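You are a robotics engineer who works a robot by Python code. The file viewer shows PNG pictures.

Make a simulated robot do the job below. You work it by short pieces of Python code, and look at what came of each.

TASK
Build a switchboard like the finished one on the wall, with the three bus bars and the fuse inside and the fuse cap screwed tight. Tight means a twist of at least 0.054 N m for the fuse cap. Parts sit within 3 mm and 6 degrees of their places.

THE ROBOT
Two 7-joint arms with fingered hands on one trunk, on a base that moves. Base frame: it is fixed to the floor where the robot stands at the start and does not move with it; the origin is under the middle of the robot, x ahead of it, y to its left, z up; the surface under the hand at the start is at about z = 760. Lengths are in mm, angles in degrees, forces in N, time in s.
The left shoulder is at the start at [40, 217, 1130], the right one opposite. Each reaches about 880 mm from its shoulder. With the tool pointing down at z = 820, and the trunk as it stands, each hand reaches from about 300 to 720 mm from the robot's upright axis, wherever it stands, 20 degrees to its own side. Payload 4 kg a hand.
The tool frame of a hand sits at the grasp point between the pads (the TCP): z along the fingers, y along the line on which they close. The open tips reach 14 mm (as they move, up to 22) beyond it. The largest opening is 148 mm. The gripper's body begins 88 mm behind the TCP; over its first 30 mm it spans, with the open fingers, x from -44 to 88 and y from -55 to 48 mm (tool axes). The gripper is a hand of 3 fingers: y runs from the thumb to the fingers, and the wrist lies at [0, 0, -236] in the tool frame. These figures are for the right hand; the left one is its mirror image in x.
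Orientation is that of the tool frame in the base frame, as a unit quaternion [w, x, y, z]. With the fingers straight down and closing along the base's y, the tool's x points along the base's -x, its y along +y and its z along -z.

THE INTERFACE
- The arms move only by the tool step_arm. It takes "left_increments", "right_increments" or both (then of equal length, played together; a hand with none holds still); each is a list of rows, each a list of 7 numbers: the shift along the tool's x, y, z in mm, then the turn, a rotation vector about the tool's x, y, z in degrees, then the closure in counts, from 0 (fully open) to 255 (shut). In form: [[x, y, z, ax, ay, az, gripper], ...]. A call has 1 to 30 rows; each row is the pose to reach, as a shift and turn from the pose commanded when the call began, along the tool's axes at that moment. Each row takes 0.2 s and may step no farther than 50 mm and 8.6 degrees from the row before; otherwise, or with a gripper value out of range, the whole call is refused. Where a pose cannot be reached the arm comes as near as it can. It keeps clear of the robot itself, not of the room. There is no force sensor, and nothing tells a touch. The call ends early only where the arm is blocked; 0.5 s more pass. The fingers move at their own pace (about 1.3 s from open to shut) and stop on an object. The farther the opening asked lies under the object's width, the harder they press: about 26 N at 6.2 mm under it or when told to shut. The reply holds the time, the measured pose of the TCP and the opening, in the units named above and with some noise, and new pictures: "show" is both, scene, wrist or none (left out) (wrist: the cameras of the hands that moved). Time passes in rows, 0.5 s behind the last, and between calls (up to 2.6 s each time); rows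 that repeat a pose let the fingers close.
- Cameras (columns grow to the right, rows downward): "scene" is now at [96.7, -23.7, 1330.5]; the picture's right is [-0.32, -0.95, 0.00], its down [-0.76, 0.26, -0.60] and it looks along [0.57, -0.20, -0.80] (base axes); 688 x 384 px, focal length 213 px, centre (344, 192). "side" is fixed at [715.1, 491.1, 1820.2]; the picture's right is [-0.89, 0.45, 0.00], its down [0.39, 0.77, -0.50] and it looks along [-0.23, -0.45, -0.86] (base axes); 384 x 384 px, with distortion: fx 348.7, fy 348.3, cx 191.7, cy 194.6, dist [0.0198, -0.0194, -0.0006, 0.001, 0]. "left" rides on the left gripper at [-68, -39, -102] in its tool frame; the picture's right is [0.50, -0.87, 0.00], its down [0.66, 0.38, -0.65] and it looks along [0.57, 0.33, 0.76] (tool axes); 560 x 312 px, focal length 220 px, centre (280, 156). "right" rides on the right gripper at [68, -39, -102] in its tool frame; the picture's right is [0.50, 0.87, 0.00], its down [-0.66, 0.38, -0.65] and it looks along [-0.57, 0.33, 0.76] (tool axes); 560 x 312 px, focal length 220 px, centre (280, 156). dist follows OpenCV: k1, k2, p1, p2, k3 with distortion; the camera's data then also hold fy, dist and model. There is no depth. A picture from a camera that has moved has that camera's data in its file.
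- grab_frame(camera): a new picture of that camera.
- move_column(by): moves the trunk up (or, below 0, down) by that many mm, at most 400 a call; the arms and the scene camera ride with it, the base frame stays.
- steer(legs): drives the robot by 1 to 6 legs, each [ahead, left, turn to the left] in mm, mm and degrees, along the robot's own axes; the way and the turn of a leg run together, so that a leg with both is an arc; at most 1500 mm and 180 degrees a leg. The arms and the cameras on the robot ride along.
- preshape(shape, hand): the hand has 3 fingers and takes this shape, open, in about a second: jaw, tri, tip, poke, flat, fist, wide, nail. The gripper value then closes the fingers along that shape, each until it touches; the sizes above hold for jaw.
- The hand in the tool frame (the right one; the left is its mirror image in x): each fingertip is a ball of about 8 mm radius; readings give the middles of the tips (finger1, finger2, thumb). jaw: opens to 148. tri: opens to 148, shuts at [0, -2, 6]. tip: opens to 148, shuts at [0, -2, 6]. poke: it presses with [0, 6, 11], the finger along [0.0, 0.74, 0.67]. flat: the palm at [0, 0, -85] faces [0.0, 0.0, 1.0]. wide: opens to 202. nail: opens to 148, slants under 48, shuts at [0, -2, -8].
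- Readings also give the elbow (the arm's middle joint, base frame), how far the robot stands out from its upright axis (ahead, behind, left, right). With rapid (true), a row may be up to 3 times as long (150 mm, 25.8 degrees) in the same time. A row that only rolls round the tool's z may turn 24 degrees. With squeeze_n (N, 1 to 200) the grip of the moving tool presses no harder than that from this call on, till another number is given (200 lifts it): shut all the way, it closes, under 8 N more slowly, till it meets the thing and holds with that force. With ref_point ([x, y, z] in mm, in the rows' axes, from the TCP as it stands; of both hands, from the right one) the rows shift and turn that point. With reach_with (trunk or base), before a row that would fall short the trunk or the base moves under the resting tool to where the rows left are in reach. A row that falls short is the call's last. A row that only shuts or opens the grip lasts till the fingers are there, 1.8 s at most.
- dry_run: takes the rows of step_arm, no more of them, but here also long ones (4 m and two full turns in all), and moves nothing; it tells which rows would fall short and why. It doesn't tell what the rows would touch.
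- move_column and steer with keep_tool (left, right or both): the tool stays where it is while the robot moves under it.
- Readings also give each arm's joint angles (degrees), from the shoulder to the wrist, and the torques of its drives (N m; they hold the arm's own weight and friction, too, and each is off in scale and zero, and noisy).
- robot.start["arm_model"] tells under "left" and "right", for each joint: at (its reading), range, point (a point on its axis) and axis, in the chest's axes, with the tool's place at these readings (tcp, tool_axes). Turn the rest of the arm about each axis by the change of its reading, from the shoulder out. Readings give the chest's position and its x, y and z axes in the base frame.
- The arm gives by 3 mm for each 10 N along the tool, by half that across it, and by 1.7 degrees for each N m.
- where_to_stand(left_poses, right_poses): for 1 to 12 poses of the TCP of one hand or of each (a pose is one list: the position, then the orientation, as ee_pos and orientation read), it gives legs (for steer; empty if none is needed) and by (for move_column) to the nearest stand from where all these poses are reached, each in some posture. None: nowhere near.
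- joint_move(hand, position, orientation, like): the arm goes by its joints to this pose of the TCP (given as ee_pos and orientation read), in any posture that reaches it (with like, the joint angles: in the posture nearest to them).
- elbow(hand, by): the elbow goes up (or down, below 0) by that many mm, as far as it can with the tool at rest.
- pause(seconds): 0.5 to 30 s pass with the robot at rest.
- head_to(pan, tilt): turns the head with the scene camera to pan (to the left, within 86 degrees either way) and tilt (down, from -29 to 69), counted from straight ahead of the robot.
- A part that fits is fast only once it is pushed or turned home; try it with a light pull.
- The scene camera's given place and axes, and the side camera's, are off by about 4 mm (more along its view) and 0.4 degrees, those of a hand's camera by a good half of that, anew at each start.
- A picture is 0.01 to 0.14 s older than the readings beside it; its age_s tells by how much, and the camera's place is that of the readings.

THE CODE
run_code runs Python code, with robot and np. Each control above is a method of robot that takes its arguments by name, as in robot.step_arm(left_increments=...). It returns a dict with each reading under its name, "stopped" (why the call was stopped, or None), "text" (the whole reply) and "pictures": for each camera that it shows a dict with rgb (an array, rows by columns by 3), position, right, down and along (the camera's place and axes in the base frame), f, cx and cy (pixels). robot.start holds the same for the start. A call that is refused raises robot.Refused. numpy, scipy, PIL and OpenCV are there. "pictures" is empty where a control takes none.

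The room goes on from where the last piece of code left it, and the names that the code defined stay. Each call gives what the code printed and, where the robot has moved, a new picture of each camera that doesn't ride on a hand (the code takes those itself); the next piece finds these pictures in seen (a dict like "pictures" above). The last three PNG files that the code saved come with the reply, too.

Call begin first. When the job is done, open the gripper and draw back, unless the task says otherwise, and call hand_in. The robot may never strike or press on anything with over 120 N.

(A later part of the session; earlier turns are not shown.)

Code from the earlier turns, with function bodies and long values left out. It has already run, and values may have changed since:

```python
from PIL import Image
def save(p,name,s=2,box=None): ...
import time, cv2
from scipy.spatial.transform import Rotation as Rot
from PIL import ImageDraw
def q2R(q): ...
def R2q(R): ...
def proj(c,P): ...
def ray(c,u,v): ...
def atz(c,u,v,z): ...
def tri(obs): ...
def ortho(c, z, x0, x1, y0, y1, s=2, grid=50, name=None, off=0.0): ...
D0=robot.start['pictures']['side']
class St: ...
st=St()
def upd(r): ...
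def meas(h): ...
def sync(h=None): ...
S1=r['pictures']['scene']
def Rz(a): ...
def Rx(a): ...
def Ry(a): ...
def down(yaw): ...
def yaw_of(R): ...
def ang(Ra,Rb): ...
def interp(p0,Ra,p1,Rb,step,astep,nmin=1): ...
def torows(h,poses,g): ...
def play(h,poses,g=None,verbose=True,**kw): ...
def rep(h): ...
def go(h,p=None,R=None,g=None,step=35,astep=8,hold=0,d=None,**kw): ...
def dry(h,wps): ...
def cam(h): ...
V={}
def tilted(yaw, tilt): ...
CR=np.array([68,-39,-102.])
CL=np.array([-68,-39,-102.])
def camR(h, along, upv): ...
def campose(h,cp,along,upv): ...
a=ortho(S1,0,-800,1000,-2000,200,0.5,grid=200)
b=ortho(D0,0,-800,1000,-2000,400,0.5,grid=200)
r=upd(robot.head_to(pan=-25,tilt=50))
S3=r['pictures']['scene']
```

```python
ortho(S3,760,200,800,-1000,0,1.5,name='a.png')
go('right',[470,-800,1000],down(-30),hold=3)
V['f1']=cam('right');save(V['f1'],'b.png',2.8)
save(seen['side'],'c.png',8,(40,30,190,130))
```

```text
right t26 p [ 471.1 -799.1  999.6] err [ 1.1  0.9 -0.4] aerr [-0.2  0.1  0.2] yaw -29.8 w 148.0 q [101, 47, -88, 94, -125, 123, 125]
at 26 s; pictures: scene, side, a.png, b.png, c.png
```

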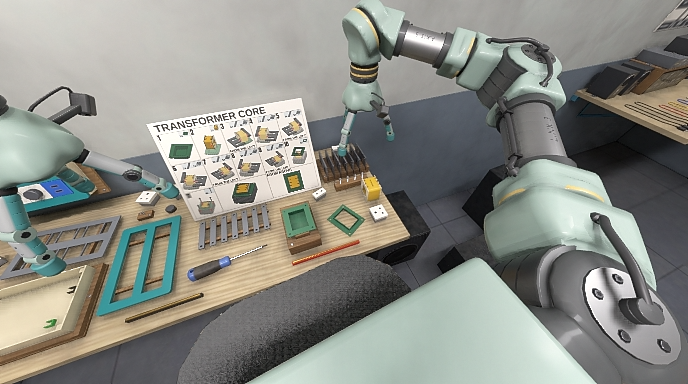

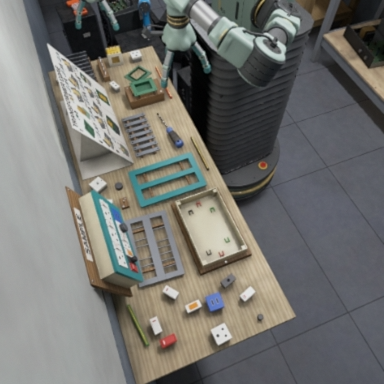

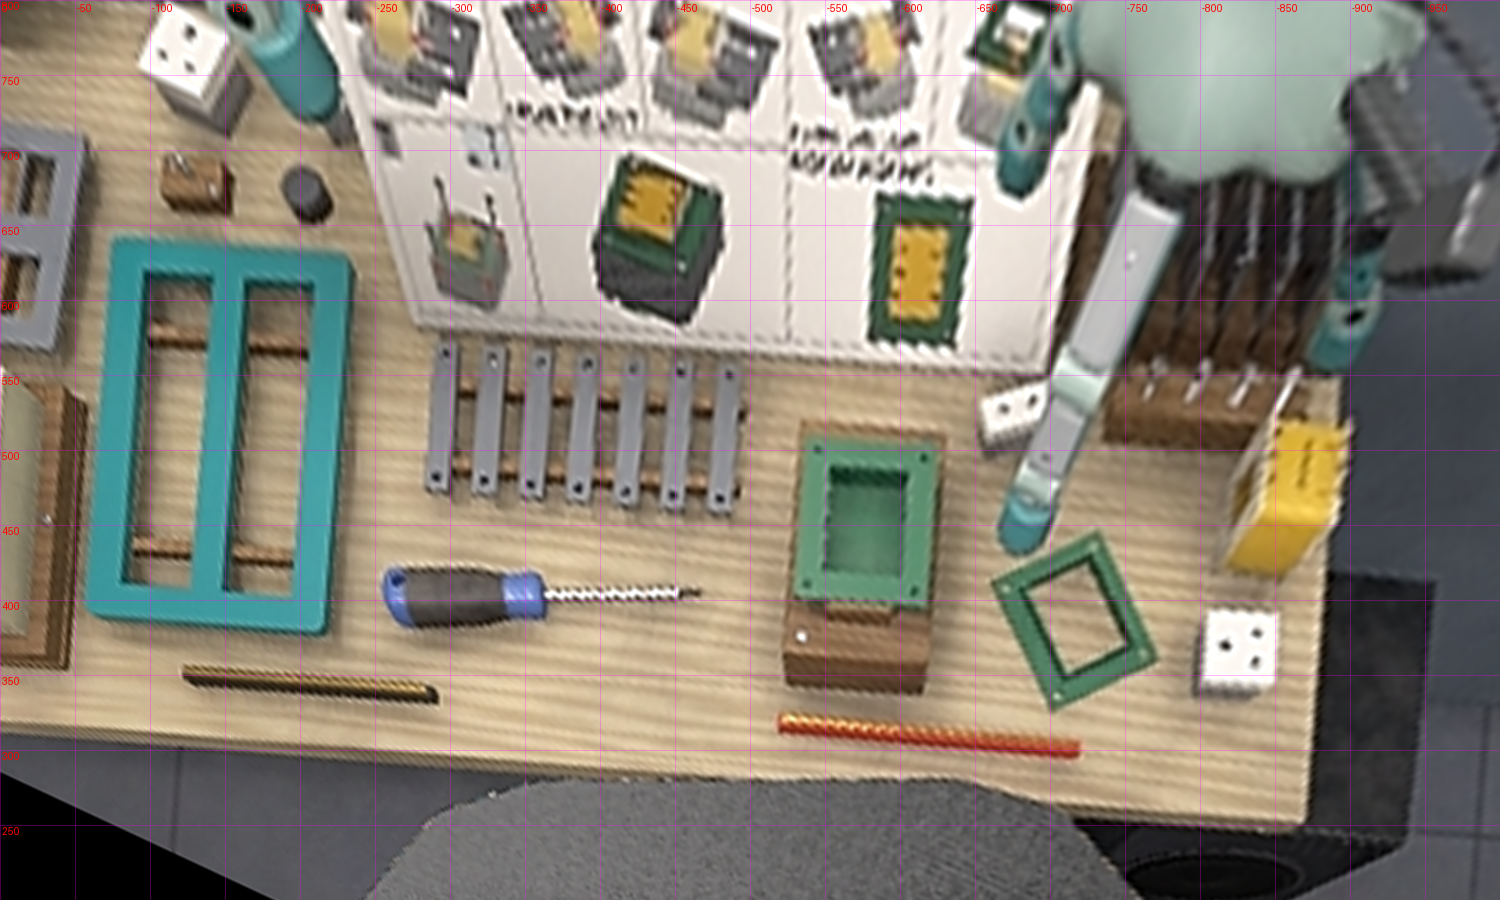

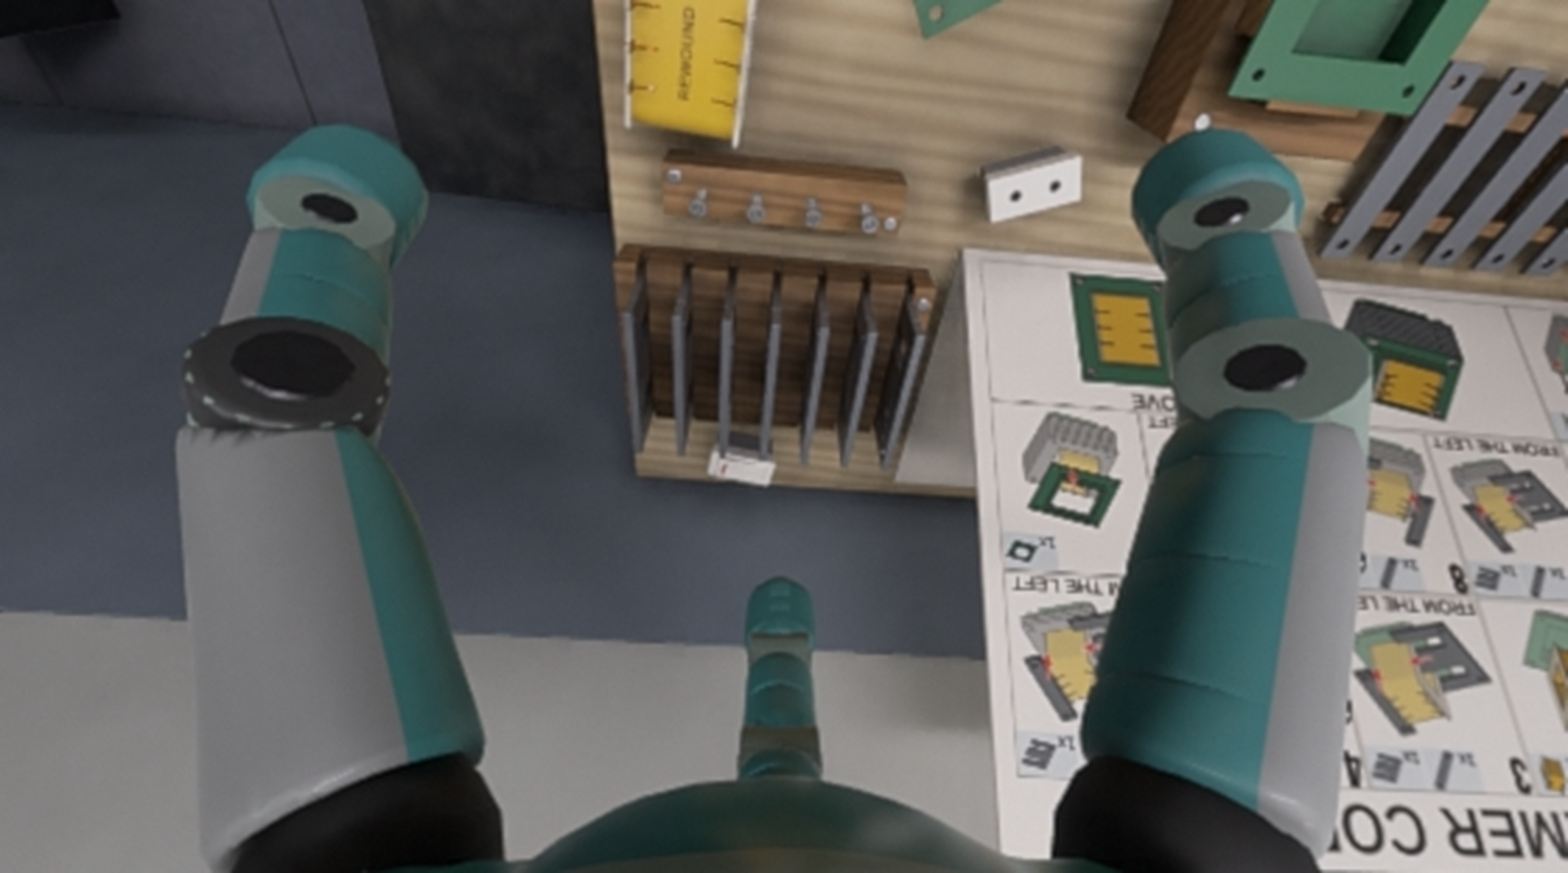

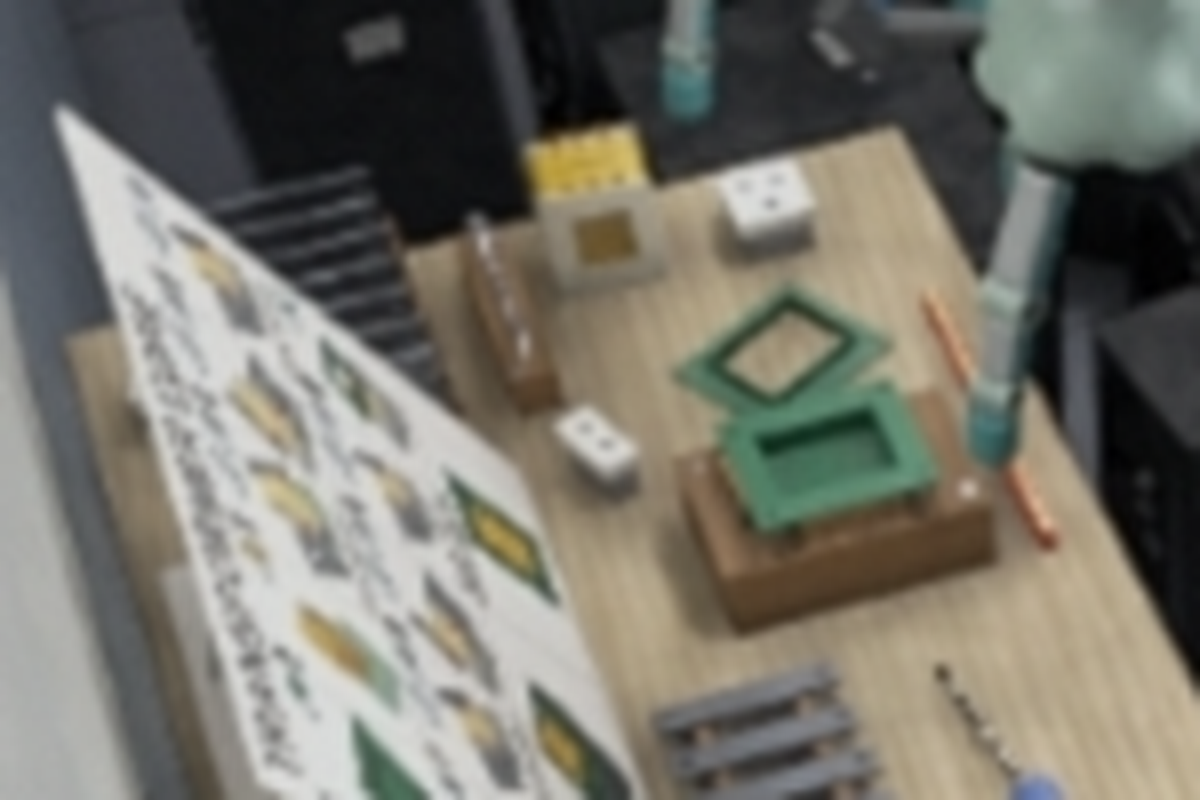

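```python
go('right',[400,-720,980],down(-30),hold=1)
FT={}
def setg(h,g,n=1,**kw):
    return play(h,[st.cmd[h]]*n,g,verbose=False,**kw)
for shape in ['jaw','tri','tip','nail']:
    upd(robot.preshape(shape=shape,hand='right'));st.grip['right']=0
    FT[shape]=[]
    print(shape)
    for g in [0,50,100,130,160,190,220,240,255]:
        setg('right',g,2)
        FT[shape].append((g,st.last['right_grip_width'],st.last['right_fingertips']))
        print(FT[shape][-1])
        if g==160: V['hand_'+shape]=cam('right')
    setg('right',0,2)
im=np.vstack([np.hstack([V['hand_jaw']['rgb'],V['hand_tri']['rgb']]),np.hstack([V['hand_tip']['rgb'],V['hand_nail']['rgb']])])
save(im,'a.png',1.4)
rep('right')
```

```text
right t27 p [ 401.  -718.5  979.2] err [ 1.   1.5 -0.8] aerr [ 0.1 -0.  -0.3] yaw -30.3 w 148.0 q [95, 44, -81, 113, -125, 124, 148]
jaw
(0, 148.0, [[70.6, 40.9, 5.8], [-71.4, 40.4, 5.7], [-0.1, -81.5, 6.0]])
(50, 116.9, [[57.7, 34.7, 6.1], [-58.4, 33.5, 6.0], [-0.7, -68.0, 6.3]])
(100, 89.9, [[45.8, 26.7, 6.7], [-46.3, 26.3, 6.2], [-0.4, -52.6, 6.1]])
(130, 71.9, [[37.6, 22.6, 5.9], [-38.3, 22.0, 6.5], [0.0, -44.9, 5.7]])
(160, 54.7, [[30.3, 16.3, 5.8], [-31.3, 18.1, 6.3], [-0.4, -34.9, 5.9]])
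(190, 37.9, [[23.4, 13.0, 5.8], [-22.9, 13.9, 5.9], [0.7, -26.1, 6.4]])
(220, 19.4, [[9.8, 5.8, 3.1], [-10.9, 5.2, 3.6], [0.1, -14.5, 5.0]])
(240, 9.9, [[7.7, 4.4, 3.6], [-6.6, 3.1, 4.9], [0.8, -9.3, 3.8]])
(255, 0.0, [[5.1, 4.1, 5.2], [-4.7, 3.9, 4.7], [0.3, -4.2, 5.4]])
tri
(0, 147.6, [[71.5, 40.9, 5.8], [-70.7, 40.4, 6.9], [0.3, -81.8, 5.3]])
(50, 114.3, [[56.6, 32.9, 6.5], [-57.9, 33.2, 6.1], [-0.3, -66.5, 5.7]])
(100, 89.9, [[45.8, 26.1, 6.3], [-45.2, 25.6, 6.1], [-0.3, -52.9, 6.4]])
(130, 72.0, [[38.0, 21.3, 5.6], [-38.4, 22.6, 5.5], [0.2, -43.4, 5.6]])
(160, 55.1, [[30.1, 17.6, 5.9], [-29.9, 16.8, 6.4], [0.3, -35.1, 5.9]])
(190, 39.4, [[22.8, 12.7, 4.2], [-23.3, 12.9, 4.5], [-0.3, -26.8, 5.6]])
(220, 18.5, [[9.7, 4.8, 2.9], [-10.1, 4.9, 3.3], [0.2, -12.7, 3.9]])
(240, 7.9, [[9.3, 4.7, 4.7], [-7.2, 3.8, 5.1], [-0.6, -10.4, 5.7]])
(255, 0.0, [[5.2, 3.6, 5.3], [-4.9, 3.5, 5.0], [-0.3, -6.5, 5.1]])
tip
(0, 147.8, [[70.8, 40.5, 6.1], [-70.8, 40.9, 5.8], [-0.4, -81.5, 6.3]])
(50, 118.2, [[57.8, 34.0, 5.9], [-58.2, 32.7, 5.9], [-0.1, -67.6, 6.2]])
(100, 90.0, [[45.9, 25.3, 6.1], [-46.1, 27.0, 6.0], [-0.4, -53.0, 6.3]])
(130, 72.5, [[36.8, 22.3, 5.4], [-37.2, 22.0, 6.6], [0.0, -43.6, 6.4]])
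(160, 54.3, [[30.2, 17.1, 5.9], [-29.5, 17.8, 6.2], [0.8, -35.1, 6.3]])
(190, 37.3, [[22.6, 13.4, 6.4], [-23.2, 12.1, 6.2], [-0.7, -26.7, 5.6]])
(220, 19.5, [[15.0, 9.1, 6.6], [-15.5, 9.2, 5.7], [-0.2, -17.3, 6.2]])
(240, 9.3, [[10.0, 6.0, 5.6], [-10.3, 5.6, 5.0], [1.3, -12.1, 5.4]])
(255, 0.0, [[4.4, 4.2, 5.9], [-5.8, 4.7, 4.9], [-0.3, -5.5, 5.5]])
nail
(0, 147.1, [[71.4, 40.8, 6.9], [-70.4, 40.4, 6.2], [-0.1, -81.8, 6.0]])
(50, 117.5, [[57.8, 32.3, 6.3], [-56.8, 33.0, 6.3], [0.1, -67.2, 6.2]])
(100, 89.0, [[45.7, 27.0, 6.2], [-44.6, 26.3, 6.1], [-0.1, -53.0, 6.1]])
(130, 72.0, [[37.8, 22.1, 6.5], [-37.8, 21.6, 7.4], [-0.1, -44.6, 6.0]])
(160, 53.9, [[30.5, 16.5, -3.7], [-30.5, 17.3, -4.3], [0.5, -35.2, -4.3]])
(190, 37.6, [[23.2, 12.5, -9.0], [-23.1, 13.5, -8.0], [0.6, -27.4, -7.6]])
(220, 19.6, [[15.1, 8.6, -7.8], [-15.0, 9.0, -8.0], [-0.1, -18.8, -7.9]])
(240, 9.1, [[10.7, 6.0, -8.3], [-11.3, 6.1, -8.4], [0.2, -12.5, -8.1]])
(255, 0.0, [[5.5, 4.9, -8.5], [-4.4, 4.4, -8.7], [0.5, -4.7, -8.8]])
right t83 p [ 401.1 -718.4  979.3] err [ 1.1  1.6 -0.7] aerr [ 0.1 -0.  -0.3] yaw -30.3 w 147.9 q [95, 44, -81, 113, -125, 124, 148]
at 83 s; pictures: scene, side, a.png
```

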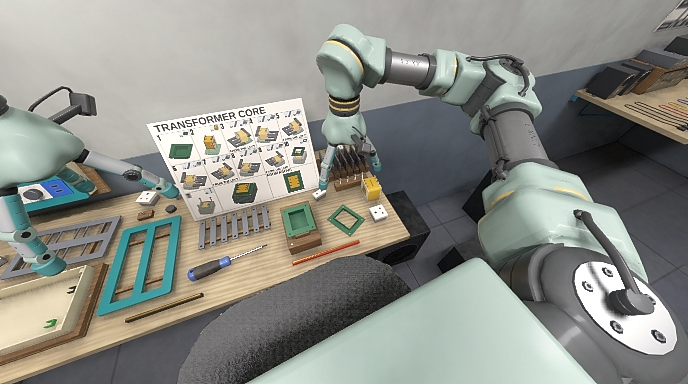

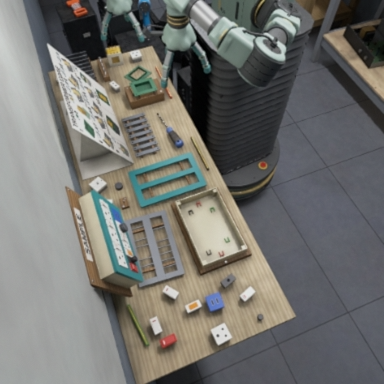

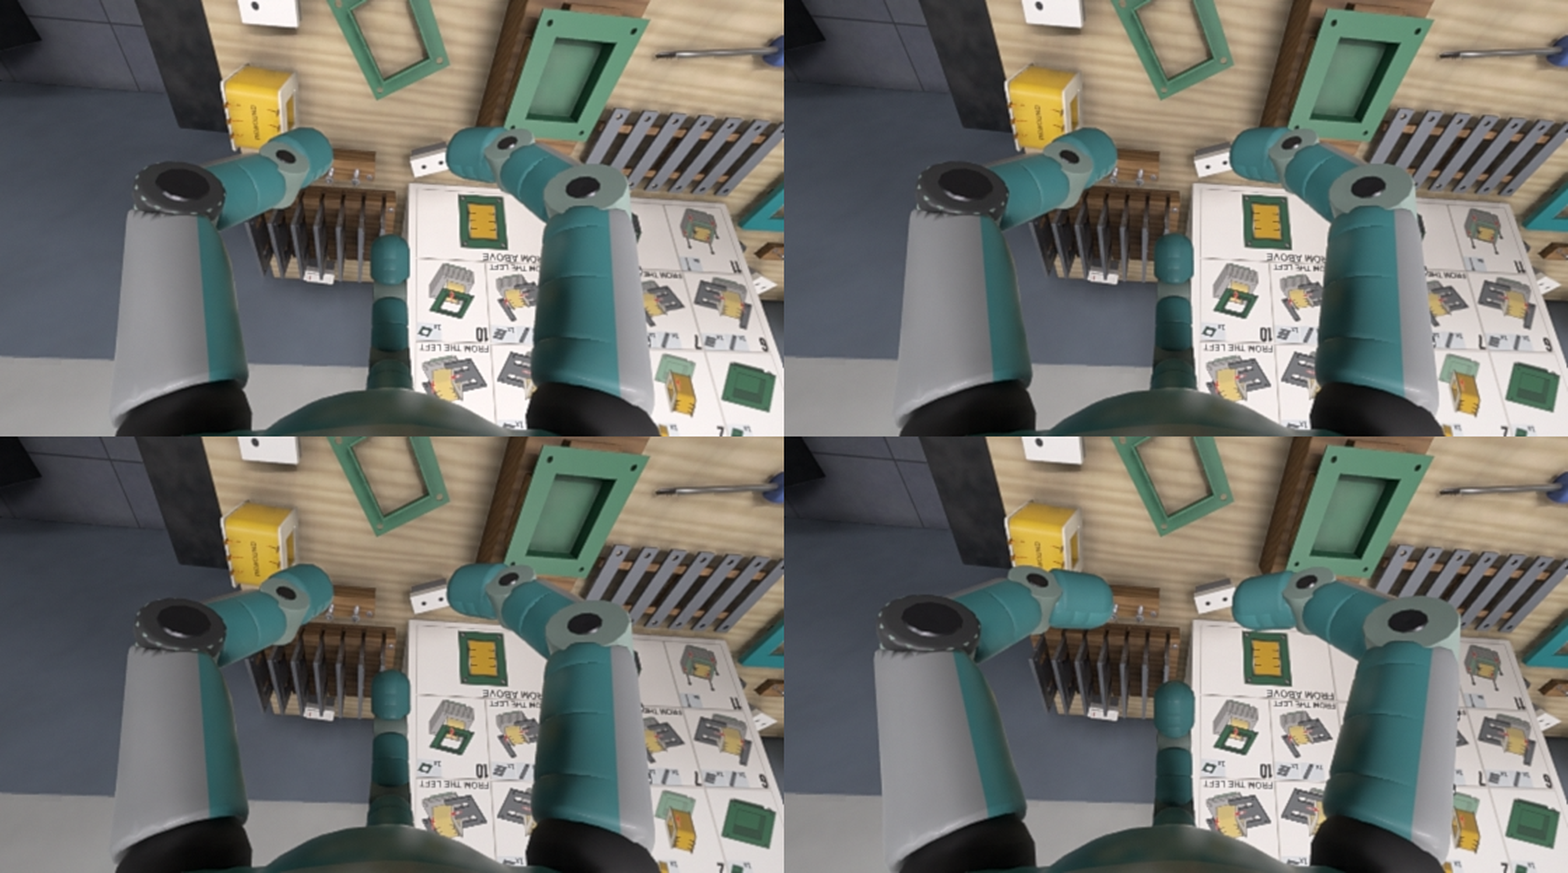

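```python
upd(robot.preshape(shape='tip',hand='right'));st.grip['right']=0
np.set_printoptions(precision=2,suppress=True,linewidth=160)
t=time.time()
cs=[]
for i in range(6):
    r=robot.grab_frame(camera='right');c=r['pictures']['right'];cs.append(c)
    print(c['position'],np.array(c['along'])*100,np.array(c['right'])*100,c['age_s'])
print(r.keys(),time.time()-t)
print(np.std(np.array([c['rgb'] for c in cs],float),0).mean())
for i in range(4):
    upd(robot.pause(seconds=0.5));print(st.last['right_ee_pos'],st.last['right_orientation'],st.last['right_joint angles'])
```

```text
[ 322.8 -719.1 1081. ] [ 65.38   0.21 -75.67] [  0.31 100.     0.55] 0.028
[ 322.8 -719.1 1081. ] [ 65.38   0.21 -75.67] [  0.31 100.     0.55] 0.028
[ 322.8 -719.1 1081. ] [ 65.38   0.21 -75.67] [  0.31 100.     0.55] 0.028
[ 322.8 -719.1 1081. ] [ 65.38   0.21 -75.67] [  0.31 100.     0.55] 0.028
[ 322.8 -719.1 1081. ] [ 65.38   0.21 -75.67] [  0.31 100.     0.55] 0.028
[ 322.8 -719.1 1081. ] [ 65.38   0.21 -75.67] [  0.31 100.     0.55] 0.028
dict_keys(['stopped', 'text', 'taken', 'pictures']) 1.7519121170043945
5.709137357388194
[401.1, -718.4, 979.3] [0.0, 0.261, 0.965, 0.001] [94.8, 43.6, -81.2, 113.2, -125.0, 123.6, 147.7]
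[401.1, -718.4, 979.3] [0.0, 0.261, 0.965, 0.001] [94.8, 43.6, -81.2, 113.2, -125.0, 123.6, 147.7]
[401.1, -718.4, 979.3] [0.0, 0.261, 0.965, 0.001] [94.8, 43.6, -81.2, 113.2, -125.0, 123.6, 147.7]
[401.1, -718.4, 979.3] [0.0, 0.261, 0.965, 0.001] [94.8, 43.6, -81.2, 113.2, -125.0, 123.6, 147.7]
at 86 s; pictures: scene, side
```

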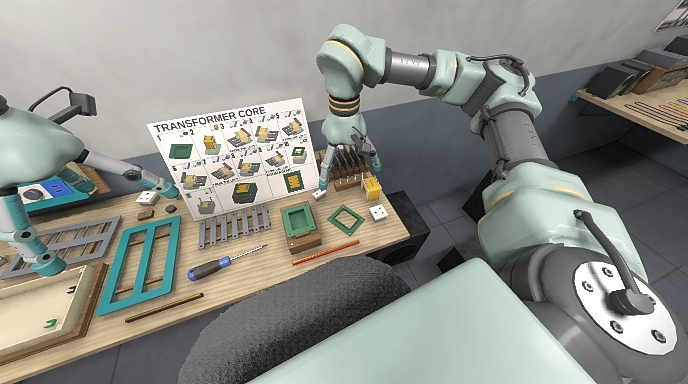

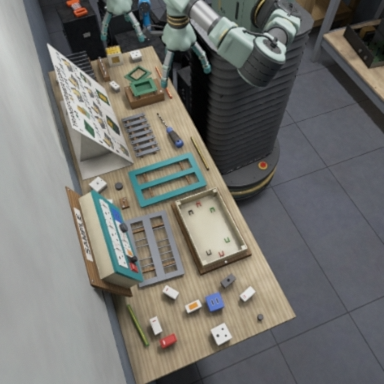

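```python
def shot(h,n=2):
    cs=[cam(h) for i in range(n)]
    c=dict(cs[-1]);c['rgb']=np.mean([k['rgb'] for k in cs],0).round().astype(np.uint8)
    c['tcp']=meas(h);c['hand']=h;c['cmd']=st.cmd[h];c['q']=list(st.last[h+'_joint angles']);c['tips']=np.array(st.last[h+'_fingertips'])
    return c
def look(h,target,yaw,zt,uv=(280,130),tilt=0):
    # TCP pose at height zt so that target shows at pixel uv
    R=down(yaw)
    if h=='right':
        a=np.array([-0.57,0.33,0.76]);r_=np.array([.5,.866,0]);C=CR
    else:
        a=np.array([0.57,0.33,0.76]);r_=np.array([.5,-.866,0]);C=CL
    if tilt: R=R@Rot.from_rotvec(np.radians(tilt)*r_).as_matrix()
    d_=np.cross(a,r_);d=R@(a+r_*(uv[0]-280)/220+d_*(uv[1]-156)/220)
    cz=zt+(R@C)[2];cp=np.array(target,float)-d*(target[2]-cz)/d[2]
    return cp-R@C,R
T=np.array([360,-805,785.])
plan=[(-30,930,(280,60),0),(-30,880,(280,100),0),(0,890,(330,60),0),(20,900,(240,70),0),(-60,880,(240,110),0),(-90,880,(320,80),0),(-120,900,(280,120),0),(-150,880,(280,60),0),(-180,880,(250,100),0),(-210,880,(280,80),0),(-120,880,(280,140),25),(-50,880,(300,130),25)]
wps=[look('right',T,y,z,uv,t) for y,z,uv,t in plan]
for p,R in wps: print(p)
print(dry('right',wps[:6]))
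```

```text
[ 361.27 -805.41  930.  ]
[ 339.6  -805.39  880.  ]
[ 394.57 -837.35  890.  ]
[ 331.42 -779.35  900.  ]
[ 352.67 -755.15  880.  ]
[ 327.95 -822.78  880.  ]
[ 359.58 -749.79  900.  ]
[ 351.23 -819.44  880.  ]
[ 391.95 -819.54  880.  ]
[ 360.63 -804.62  880.  ]
[ 359.6  -787.04  880.  ]
[ 345.79 -821.59  880.  ]
right hand would fall short: row 7 (row 7: joint 5, 7 at its end (1 is at the shoulder); short by 8.0 mm and 4.0 degrees; another posture of the arm reaches the last pose; with reach_with the robot looks for a place from which the rows are in reach)
right fingertips at the last pose, as now bent (base frame): [[370.0, -751.0, 873.0], [370.0, -892.0, 873.0], [246.0, -822.0, 873.0]]
at 86 s; pictures: scene, side
```

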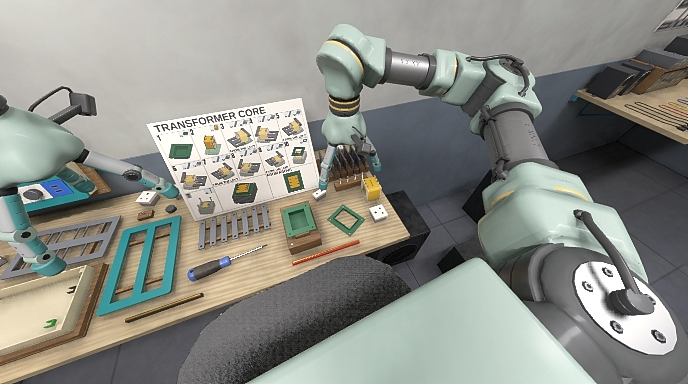

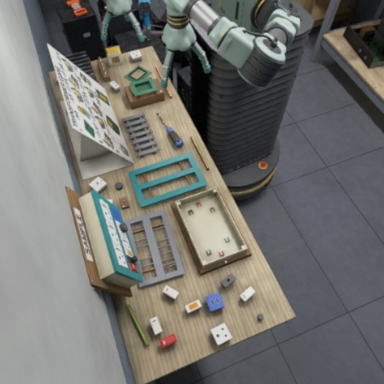

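```python
plan=[(-30,930,(280,60),0),(-25,880,(300,100),0),(0,890,(330,60),0),(30,900,(240,70),0),(60,880,(240,110),0),(90,880,(320,80),0),(120,900,(280,120),0),(150,880,(280,60),0),(180,880,(250,100),0),(220,880,(280,80),0),(150,885,(280,140),20),(60,885,(300,130),20)]
wps=[look('right',T,y,z,uv,t) for y,z,uv,t in plan]
for p,R in wps: print(p)
txt=dry('right',wps);print(txt)
CALR=[]
if 'every row' in txt:
    for p,R in wps:
        go('right',p,R,hold=4)
        if st.stopped: break
        CALR.append(shot('right'))
    im=np.vstack([np.hstack([c['rgb'] for c in CALR[i:i+3]]) for i in range(0,12,3)]);save(im,'a.png',1)
```

```text
[ 361.27 -805.41  930.  ]
[ 341.4 -826.4  880. ]
[ 394.57 -837.35  890.  ]
[ 327.4 -784.7  900. ]
[ 320.5  -836.27  880.  ]
[ 392.05 -787.22  880.  ]
[ 408.03 -832.24  900.  ]
[ 343.12 -804.63  880.  ]
[ 391.95 -819.54  880.  ]
[ 359.86 -804.28  880.  ]
[ 388.25 -804.59  885.  ]
[ 381.02 -822.45  885.  ]
right hand would fall short: row 9, 10, 11, 12, 13 (row 9: joint 5, 7 at its end (1 is at the shoulder); short by 13.0 mm and 91.0 degrees; another posture of the arm reaches the last pose; with reach_with the robot looks for a place from which the rows are in reach)
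right fingertips at the last pose, as now bent (base frame): [[311.0, -862.0, 893.0], [382.0, -748.0, 851.0], [454.0, -863.0, 893.0]]
at 86 s; pictures: scene, side
```

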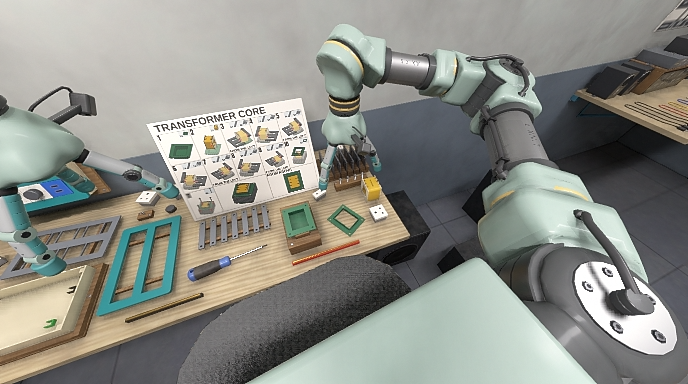

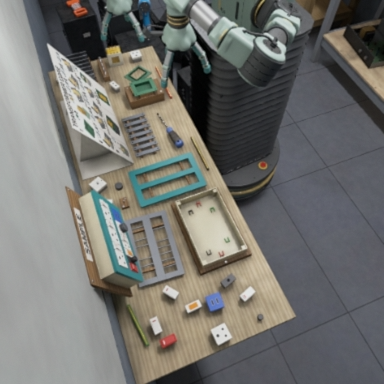

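```python
def sgo(h,p,R=None,**kw):
    R=st.cmd[h][1] if R is None else R
    txt=dry(h,[(p,R)])
    if 'every row' not in txt:
        print('NOT REACHABLE',txt); return None
    return go(h,p,R,**kw)
CALR=[]
for p,R in wps:
    if sgo('right',p,R,hold=4) is None: continue
    if st.stopped: break
    CALR.append(shot('right'))
def mosaic(cs,name,nc=3,s=1):
    ims=[c['rgb'] if isinstance(c,dict) else np.asarray(c) for c in cs]
    while len(ims)%nc: ims.append(np.zeros_like(ims[0]))
    save(np.vstack([np.hstack(ims[i:i+nc]) for i in range(0,len(ims),nc)]),name,s)
mosaic(CALR,'a.png')
```

```text
right t88 p [ 362.8 -804.9  930.5] err [1.53 0.51 0.5 ] aerr [ 0.11 -0.03 -0.27] yaw -30.3 w 147.9 q [88, 60, -82, 122, -127, 118, 143]
right t89 p [ 341.9 -826.6  880.2] err [ 0.5 -0.2  0.2] aerr [ 0.39  0.15 -0.29] yaw -25.3 w 147.9 q [82, 64, -84, 126, -130, 111, 140]
right t91 p [ 396.3 -836.4  889.5] err [ 1.73  0.95 -0.5 ] aerr [ 0.11  0.   -0.11] yaw -0.1 w 147.9 q [87, 61, -88, 114, -127, 109, 108]
right t92 p [ 328.3 -783.2  899.5] err [ 0.9  1.5 -0.5] aerr [ 0.14 -0.08  0.02] yaw 30.0 w 147.9 q [91, 60, -91, 131, -125, 108, 96]
right t94 p [ 323.  -836.3  880.5] err [ 2.5  -0.03  0.5 ] aerr [ 0.11 -0.2  -0.1 ] yaw 59.9 w 147.9 q [92, 68, -97, 130, -125, 103, 59]
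right t96 p [ 392.1 -786.5  880.4] err [0.05 0.72 0.4 ] aerr [-0.24  0.24  0.  ] yaw 90.0 w 147.9 q [95, 54, -100, 116, -121, 100, 31]
right t97 p [ 409.4 -830.9  900.8] err [1.37 1.34 0.8 ] aerr [ 0.14 -0.21 -0.1 ] yaw 119.9 w 147.9 q [101, 58, -105, 111, -117, 99, -8]
right t99 p [ 343.8 -802.8  878.5] err [ 0.68  1.83 -1.5 ] aerr [ 0.    0.   -0.02] yaw 150.0 w 147.9 q [100, 60, -108, 127, -120, 96, -23]
right t101 p [ 393.7 -818.1  879.6] err [ 1.75  1.44 -0.4 ] aerr [0.   0.   0.11] yaw -179.9 w 147.9 q [102, 57, -111, 115, -116, 93, -61]
right t103 p [ 360.4 -803.   878.7] err [ 0.54  1.28 -1.3 ] aerr [-0.04  0.11 -0.12] yaw -140.1 w 147.9 q [106, 57, -116, 123, -116, 90, -93]
right t106 p [ 389.7 -804.2  883.5] err [ 1.45  0.39 -1.5 ] aerr [ 0.27  0.02 -0.09] yaw 151.4 w 147.9 q [99, 63, -107, 134, -138, 89, -12]
right t109 p [ 381.9 -822.3  883.9] err [ 0.88  0.15 -1.1 ] aerr [ 0.23  0.12 -0.23] yaw 61.3 w 147.9 q [93, 49, -99, 120, -144, 128, 55]
at 109 s; pictures: scene, side, a.png
```

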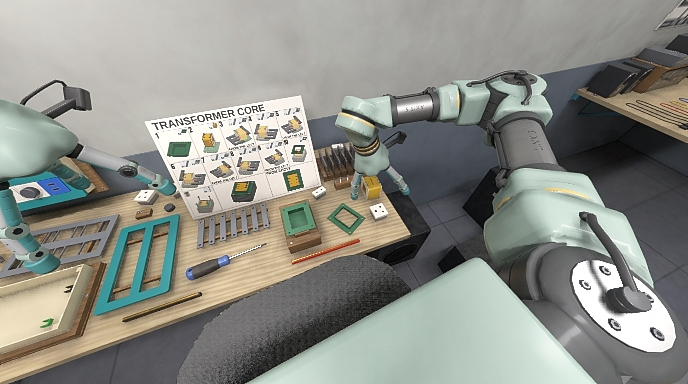

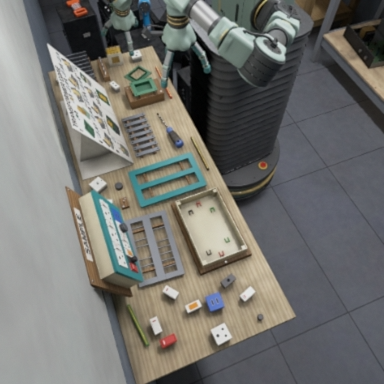

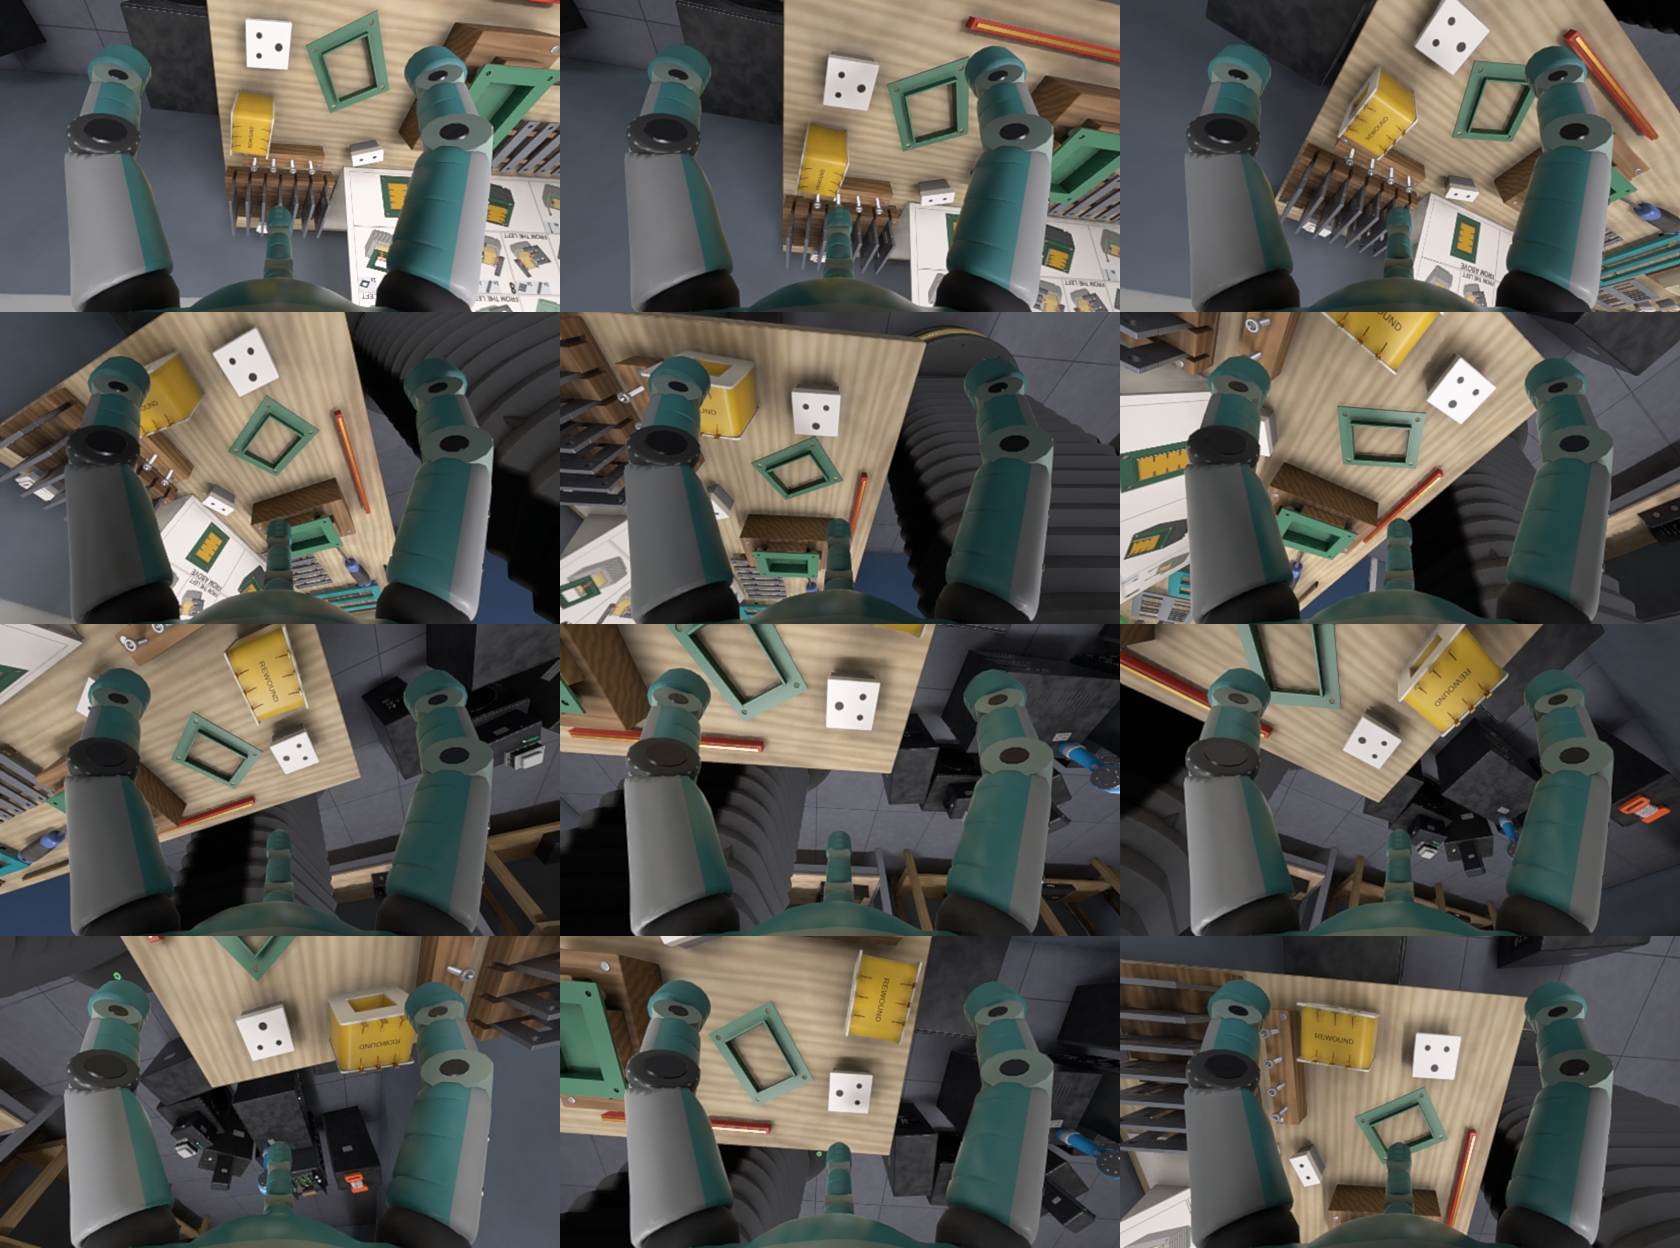

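```python
from scipy.optimize import least_squares
from scipy import ndimage as ndi
def blob(c,uv,rad=6,dark=True,it=3):
    g=c['rgb'].astype(float).mean(2);u,v=uv
    for k in range(it):
        i0,j0=int(v),int(u);R_=int(rad+2)
        if i0-R_<0 or j0-R_<0 or i0+R_>=g.shape[0] or j0+R_>=g.shape[1]: return None
        w=g[i0-R_:i0+R_+1,j0-R_:j0+R_+1];yy,xx=np.mgrid[i0-R_:i0+R_+1,j0-R_:j0+R_+1]+.5
        m=np.hypot(xx-u,yy-v)<=rad
        if not dark: w=-w
        hi=np.percentile(w[m],90);lo=w[m].min();t=np.clip(((hi-w)/(hi-lo+1e-6)-0.25)/0.5,0,1)*m
        u,v=(t*xx).sum()/t.sum(),(t*yy).sum()/t.sum()
    return np.array([u,v])
H=[tri([(CALR[0],279,48),(CALR[7],279,82)]),tri([(CALR[0],258,36),(CALR[7],300,93)]),tri([(CALR[0],258,53),(CALR[7],300,72)])]
print(H)
H=np.array([h[0] for h in H])
def findholes(c,H):
    pr=proj(c,H);best=None
    g=cv2.GaussianBlur(c['rgb'].astype(np.float32).mean(2),(0,0),1.5)
    g=g-cv2.GaussianBlur(g,(0,0),4)
    for du in range(-8,9):
        for dv in range(-8,9):
            s=ndi.map_coordinates(g,[pr[:,1]+dv-.5,pr[:,0]+du-.5],order=1).sum()
            if best is None or s<best[0]: best=(s,du,dv)
    return np.array([blob(c,p+best[1:],6.5) for p in pr])
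OB=[findholes(c,H) for c in CALR]
def corr(c,x):
    # x: camera-frame shift (3) and turn (3, deg)
    d=dict(c);M=np.stack([c['right'],c['down'],c['along']],1)
    u_,_,vt=np.linalg.svd(M);M=u_@vt
    d['position']=np.asarray(c['position'])+M@x[:3];M=M@Rot.from_rotvec(np.radians(x[3:6])).as_matrix()
    d['right'],d['down'],d['along']=M.T
    if len(x)>6: d['f']=c['f']*(1+x[6]/100)
    return d
def calib(CAL,OB,H,usef=False):
    n=7 if usef else 6
    def res(z):
        x=z[:n];P=z[n:].reshape(-1,3)
        return np.concatenate([(proj(corr(c,x),P)-o).ravel() for c,o in zip(CAL,OB)]+[x[:3]/3*0.5,x[3:6]/0.4*0.5])
    s=least_squares(res,np.r_[np.zeros(n),H.ravel()])
    return s.x[:n],s.x[n:].reshape(-1,3),res(s.x)[:-6].reshape(len(CAL),-1,2),np.sqrt(np.diag(np.linalg.inv(s.jac.T@s.jac)))[:n]*0.5
print(np.array([proj(c,H)-o for c,o in zip(CALR,OB)]).mean(1))
for uf in (False,True):
    x,P,e,sd=calib(CALR,OB,H,uf);print(x,sd);print(P);print(e.mean(1).T,e.std())
```

```text
[(array([ 345.74, -804.84,  797.72]), [[1.8, 0.0], [2.0, 0.0]]), (array([ 335.15, -824.24,  796.6 ]), [[2.5, -0.1], [2.8, 0.1]]), (array([ 351.91, -824.69,  791.62]), [[3.4, -0.1], [4.1, 0.1]])]
[[ 1.9  -0.66]
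 [ 0.78  1.81]
 [ 1.19  0.28]
 [-0.22  0.73]
 [-0.01  1.78]
 [ 3.16  1.46]
 [ 0.48  1.77]
 [ 1.88 -0.53]
 [-0.03  1.58]
 [ 2.26  2.63]
 [ 1.11  1.01]
 [ 2.48  0.16]]
[-0.74  0.21 -1.57  0.25  0.4   0.28] [0.99 1.01 0.62 0.22 0.24 0.15]
[[ 344.66 -804.46  789.52]
 [ 333.68 -823.73  789.58]
 [ 352.62 -825.17  789.58]]
[[ 0.96 -0.41 -1.4   0.19  0.22  0.24 -0.81  0.2  -0.61  0.97 -0.18  0.73]
 [-1.09 -0.14 -0.11  0.41  0.26  0.54  0.16 -1.13 -0.04  1.02  0.18 -0.05]] 0.642248184675209
[-0.65 -0.27  2.76  0.09  0.4   0.26 -2.4 ] [0.97 1.02 2.04 0.23 0.24 0.15 1.08]
[[ 344.61 -804.47  789.55]
 [ 333.68 -823.75  789.72]
 [ 352.6  -825.19  789.63]]
[[ 0.99 -0.44 -1.32  0.22  0.29  0.21 -0.91  0.19 -0.51  0.97 -0.26  0.6 ]
 [-0.9  -0.12 -0.33  0.38  0.29  0.56  0.17 -1.08 -0.    1.09  0.03 -0.05]] 0.6289207101091999
at 109 s; pictures: none, as the robot has not moved
```

```python
XC={'right':calib(CALR,OB,H,False)[0],'left':np.zeros(6)}
def fix(c,h):
    if c.get('fixed'): return c
    d=corr(c,XC[h]);d['fixed']=True;d['raw']={k:c[k] for k in('position','right','down','along')};d['hand']=h;return d
_shot=shot
def shot(h,n=2): return fix(_shot(h,n),h)
CALRf=[fix(c,'right') for c in CALR]
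for k in list(V): V[k]=fix(V[k],'right')
_ortho=ortho
def ortho(c,z,x0,x1,y0,y1,s=2,grid=50,name=None): return _ortho(c,z,x0,x1,y0,y1,s,grid,name,off=-0.5)
def rect(cx,cy,z,yaw,lx,ly):
    R=Rz(yaw);P=[np.array([cx,cy,z])+R@np.array([a*lx/2,b*ly/2,0]) for a,b in((1,1),(1,-1),(-1,-1),(-1,1))]
    return [(P[i],P[(i+1)%4]) for i in range(4)]
def draw(c,edges,s=6,box=None,pad=15,pts=None,col=(255,0,255),size=None):
    if box is None:
        uv=np.array([proj(c,p) for e in edges for p in e]);lo=uv.min(0)-pad;hi=uv.max(0)+pad
        if size is not None:
            m=(lo+hi)/2;lo=m-np.array(size)/2;box=(int(lo[0]),int(lo[1]),int(lo[0])+size[0],int(lo[1])+size[1])
        else: box=(max(0,int(lo[0])),max(0,int(lo[1])),min(c['rgb'].shape[1],int(hi[0])),min(c['rgb'].shape[0],int(hi[1])))
    im=Image.fromarray(c['rgb']).crop(box);im=im.resize((int(im.width*s),int(im.height*s)),Image.BICUBIC);d=ImageDraw.Draw(im)
    for e in edges:
        a,b=(proj(c,e[0])-box[:2])*s,(proj(c,e[1])-box[:2])*s;d.line([tuple(a),tuple(b)],fill=col,width=1)
    if pts is not None:
        for p in pts:
            a=(np.array(p)-box[:2])*s;d.ellipse([a[0]-1.5,a[1]-1.5,a[0]+1.5,a[1]+1.5],fill=(0,255,0))
    return im
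def seg_pts(c,e,search,spacing=2.0,trim=0.1,thr=6,mask=None,sign=0):
    A,B=e[0],e[1];a,b=proj(c,A),proj(c,B);L=np.linalg.norm(b-a)
    if L<3 or L>3000: return np.zeros(0),np.zeros((0,2)),np.zeros(0)
    n=max(3,int(L/spacing));t=np.linspace(trim,1-trim,n);P=A+np.outer(t,B-A);uv=proj(c,P)
    dv=(b-a)/L;nv=np.array([-dv[1],dv[0]]);o=np.arange(-search-1,search+1.01,0.25)
    Hh,W=c['rgb'].shape[:2];ok=(uv[:,0]>search+2)&(uv[:,0]<W-search-2)&(uv[:,1]>search+2)&(uv[:,1]<Hh-search-2)&((P-c['position'])@c['along']>20)
    if mask is not None: ok&=~mask[np.clip(uv[:,1].astype(int),0,Hh-1),np.clip(uv[:,0].astype(int),0,W-1)]
    t,uv=t[ok],uv[ok]
    if len(t)==0: return np.zeros(0),np.zeros((0,2)),np.zeros(0)
    if '_f' not in c: c['_f']=[ndi.spline_filter(c['rgb'][...,k].astype(float),3) for k in range(3)]
    prof=0
    for sh in(-1,0,1):
        Q=uv[:,None]+o[None,:,None]*nv+sh*dv-0.5
        prof=prof+np.stack([ndi.map_coordinates(c['_f'][k],[Q[...,1],Q[...,0]],order=3,prefilter=False) for k in range(3)],-1)/3
    G=(prof[:,8:]-prof[:,:-8])/2;oo=o[4:-4]
    g=np.linalg.norm(G,axis=2)/1.732
    if sign: g=g*(np.sign(G.sum(2))==sign)
    k=g.argmax(1);good=(k>0)&(k<len(oo)-1)&(g.max(1)>thr);k=np.clip(k,1,len(oo)-2);i=np.arange(len(t))
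    den=g[i,k-1]-2*g[i,k]+g[i,k+1];off=oo[k]+0.25*0.5*(g[i,k-1]-g[i,k+1])/np.where(abs(den)<1e-9,-1e-9,den)
    return t[good],(uv+off[:,None]*nv)[good],g.max(1)[good]
def fit(cams,model,x0,free=None,searches=(4,2.5,1.5),thr=6,trim=0.1,prior=None,verbose=True,masks=None):
    x=np.array(x0,float);free=list(range(len(x))) if free is None else list(free);xi=x.copy()
    for sr in searches:
        data=[]
        for ci,c in enumerate(cams):
            m=masks[ci] if masks is not None else c.get('mask')
            for ei,e in enumerate(model(x,c)):
                t,uv,g=seg_pts(c,e,sr,thr=thr,trim=trim,mask=m,sign=e[2] if len(e)>2 else 0)
                if len(t): data.append((ci,ei,t,uv))
        xs=x.copy()
        def res(z):
            y=xs.copy();y[free]=z;E=[model(y,c) for c in cams];out=[]
            for ci,ei,t,uv in data:
                a,b=proj(cams[ci],E[ci][ei][0]),proj(cams[ci],E[ci][ei][1]);dv=(b-a)/np.linalg.norm(b-a)
                out.append((uv-a)@np.array([-dv[1],dv[0]]))
            out.append((y-xi)[free]*(0.01 if prior is None else np.array(prior)[free]))
            return np.concatenate(out)
        s=least_squares(res,x[free],loss='cauchy',f_scale=max(0.35,sr/4));x[free]=s.x
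    e=res(s.x)[:-len(free)]
    fit.pts=[np.vstack([d[3] for d in data if d[0]==ci]+[np.zeros((0,2))]) for ci in range(len(cams))]
    fit.n=len(e);fit.mad=float(np.median(abs(e))) if len(e) else 9;fit.inl=float((abs(e)<0.7).mean()) if len(e) else 0
    if verbose: print('fit',x,'n',len(e),'mad %.2f inl %.2f'%(fit.mad,fit.inl))
    return x
mrect=lambda x,c:rect(*x[:6])
x=fit(CALRf,mrect,[344,-818,789.6,-5,45,45])
mosaic([draw(c,mrect(x,c),4,size=(96,96),pts=p) for c,p in zip(CALRf,fit.pts)],'a.png',4)
SOCK_FAR=x
```

```text
fit [ 343.81 -815.54  788.51   -4.27   44.47   44.59] n 1010 mad 0.32 inl 0.76
at 109 s; pictures: a.png
```

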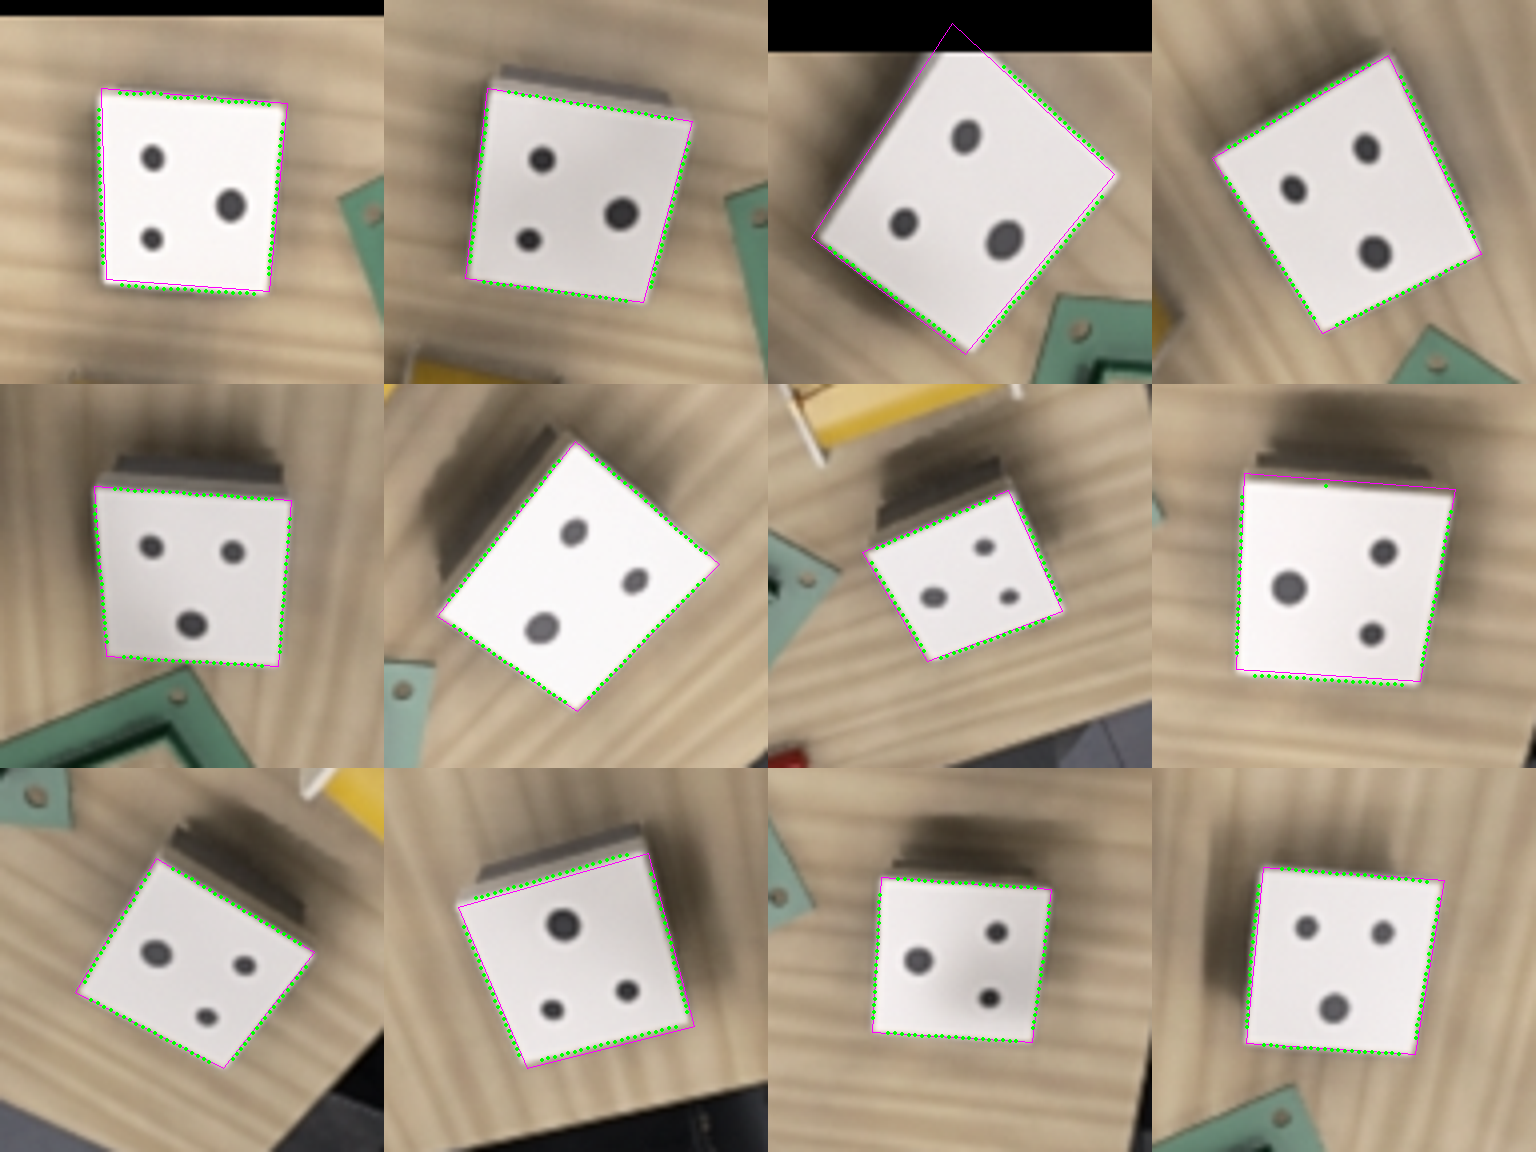

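```python
sgo('right',[330,-900,885],down(60))
sgo('right',[300,-925,815],down(60),hold=3)
V['sl']=shot('right')
c=V['sl']
def boxe(cx,cy,z0,z1,yaw,lx,ly):
    a=rect(cx,cy,z0,yaw,lx,ly);b=rect(cx,cy,z1,yaw,lx,ly)
    return a+b+[(a[i][0],b[i][0]) for i in range(4)]
save(c,'a.png',2.8)
x=SOCK_FAR
draw(c,boxe(x[0],x[1],781,789,x[3],44.5,44.5)+boxe(x[0],x[1],760,781,x[3],40,40),14).save('b.png')
```

```text
right t110 p [ 330.8 -899.1  883.9] err [ 0.8  0.9 -1.1] aerr [0.04 0.16 0.26] yaw 60.3 w 147.9 q [86, 75, -87, 122, -126, 109, 42]
right t112 p [ 301.8 -925.2  813.9] err [ 1.8 -0.2 -1.1] aerr [0.04 0.16 0.26] yaw 60.3 w 147.9 q [75, 80, -90, 124, -129, 95, 45]
at 112 s; pictures: scene, side, a.png, b.png
```

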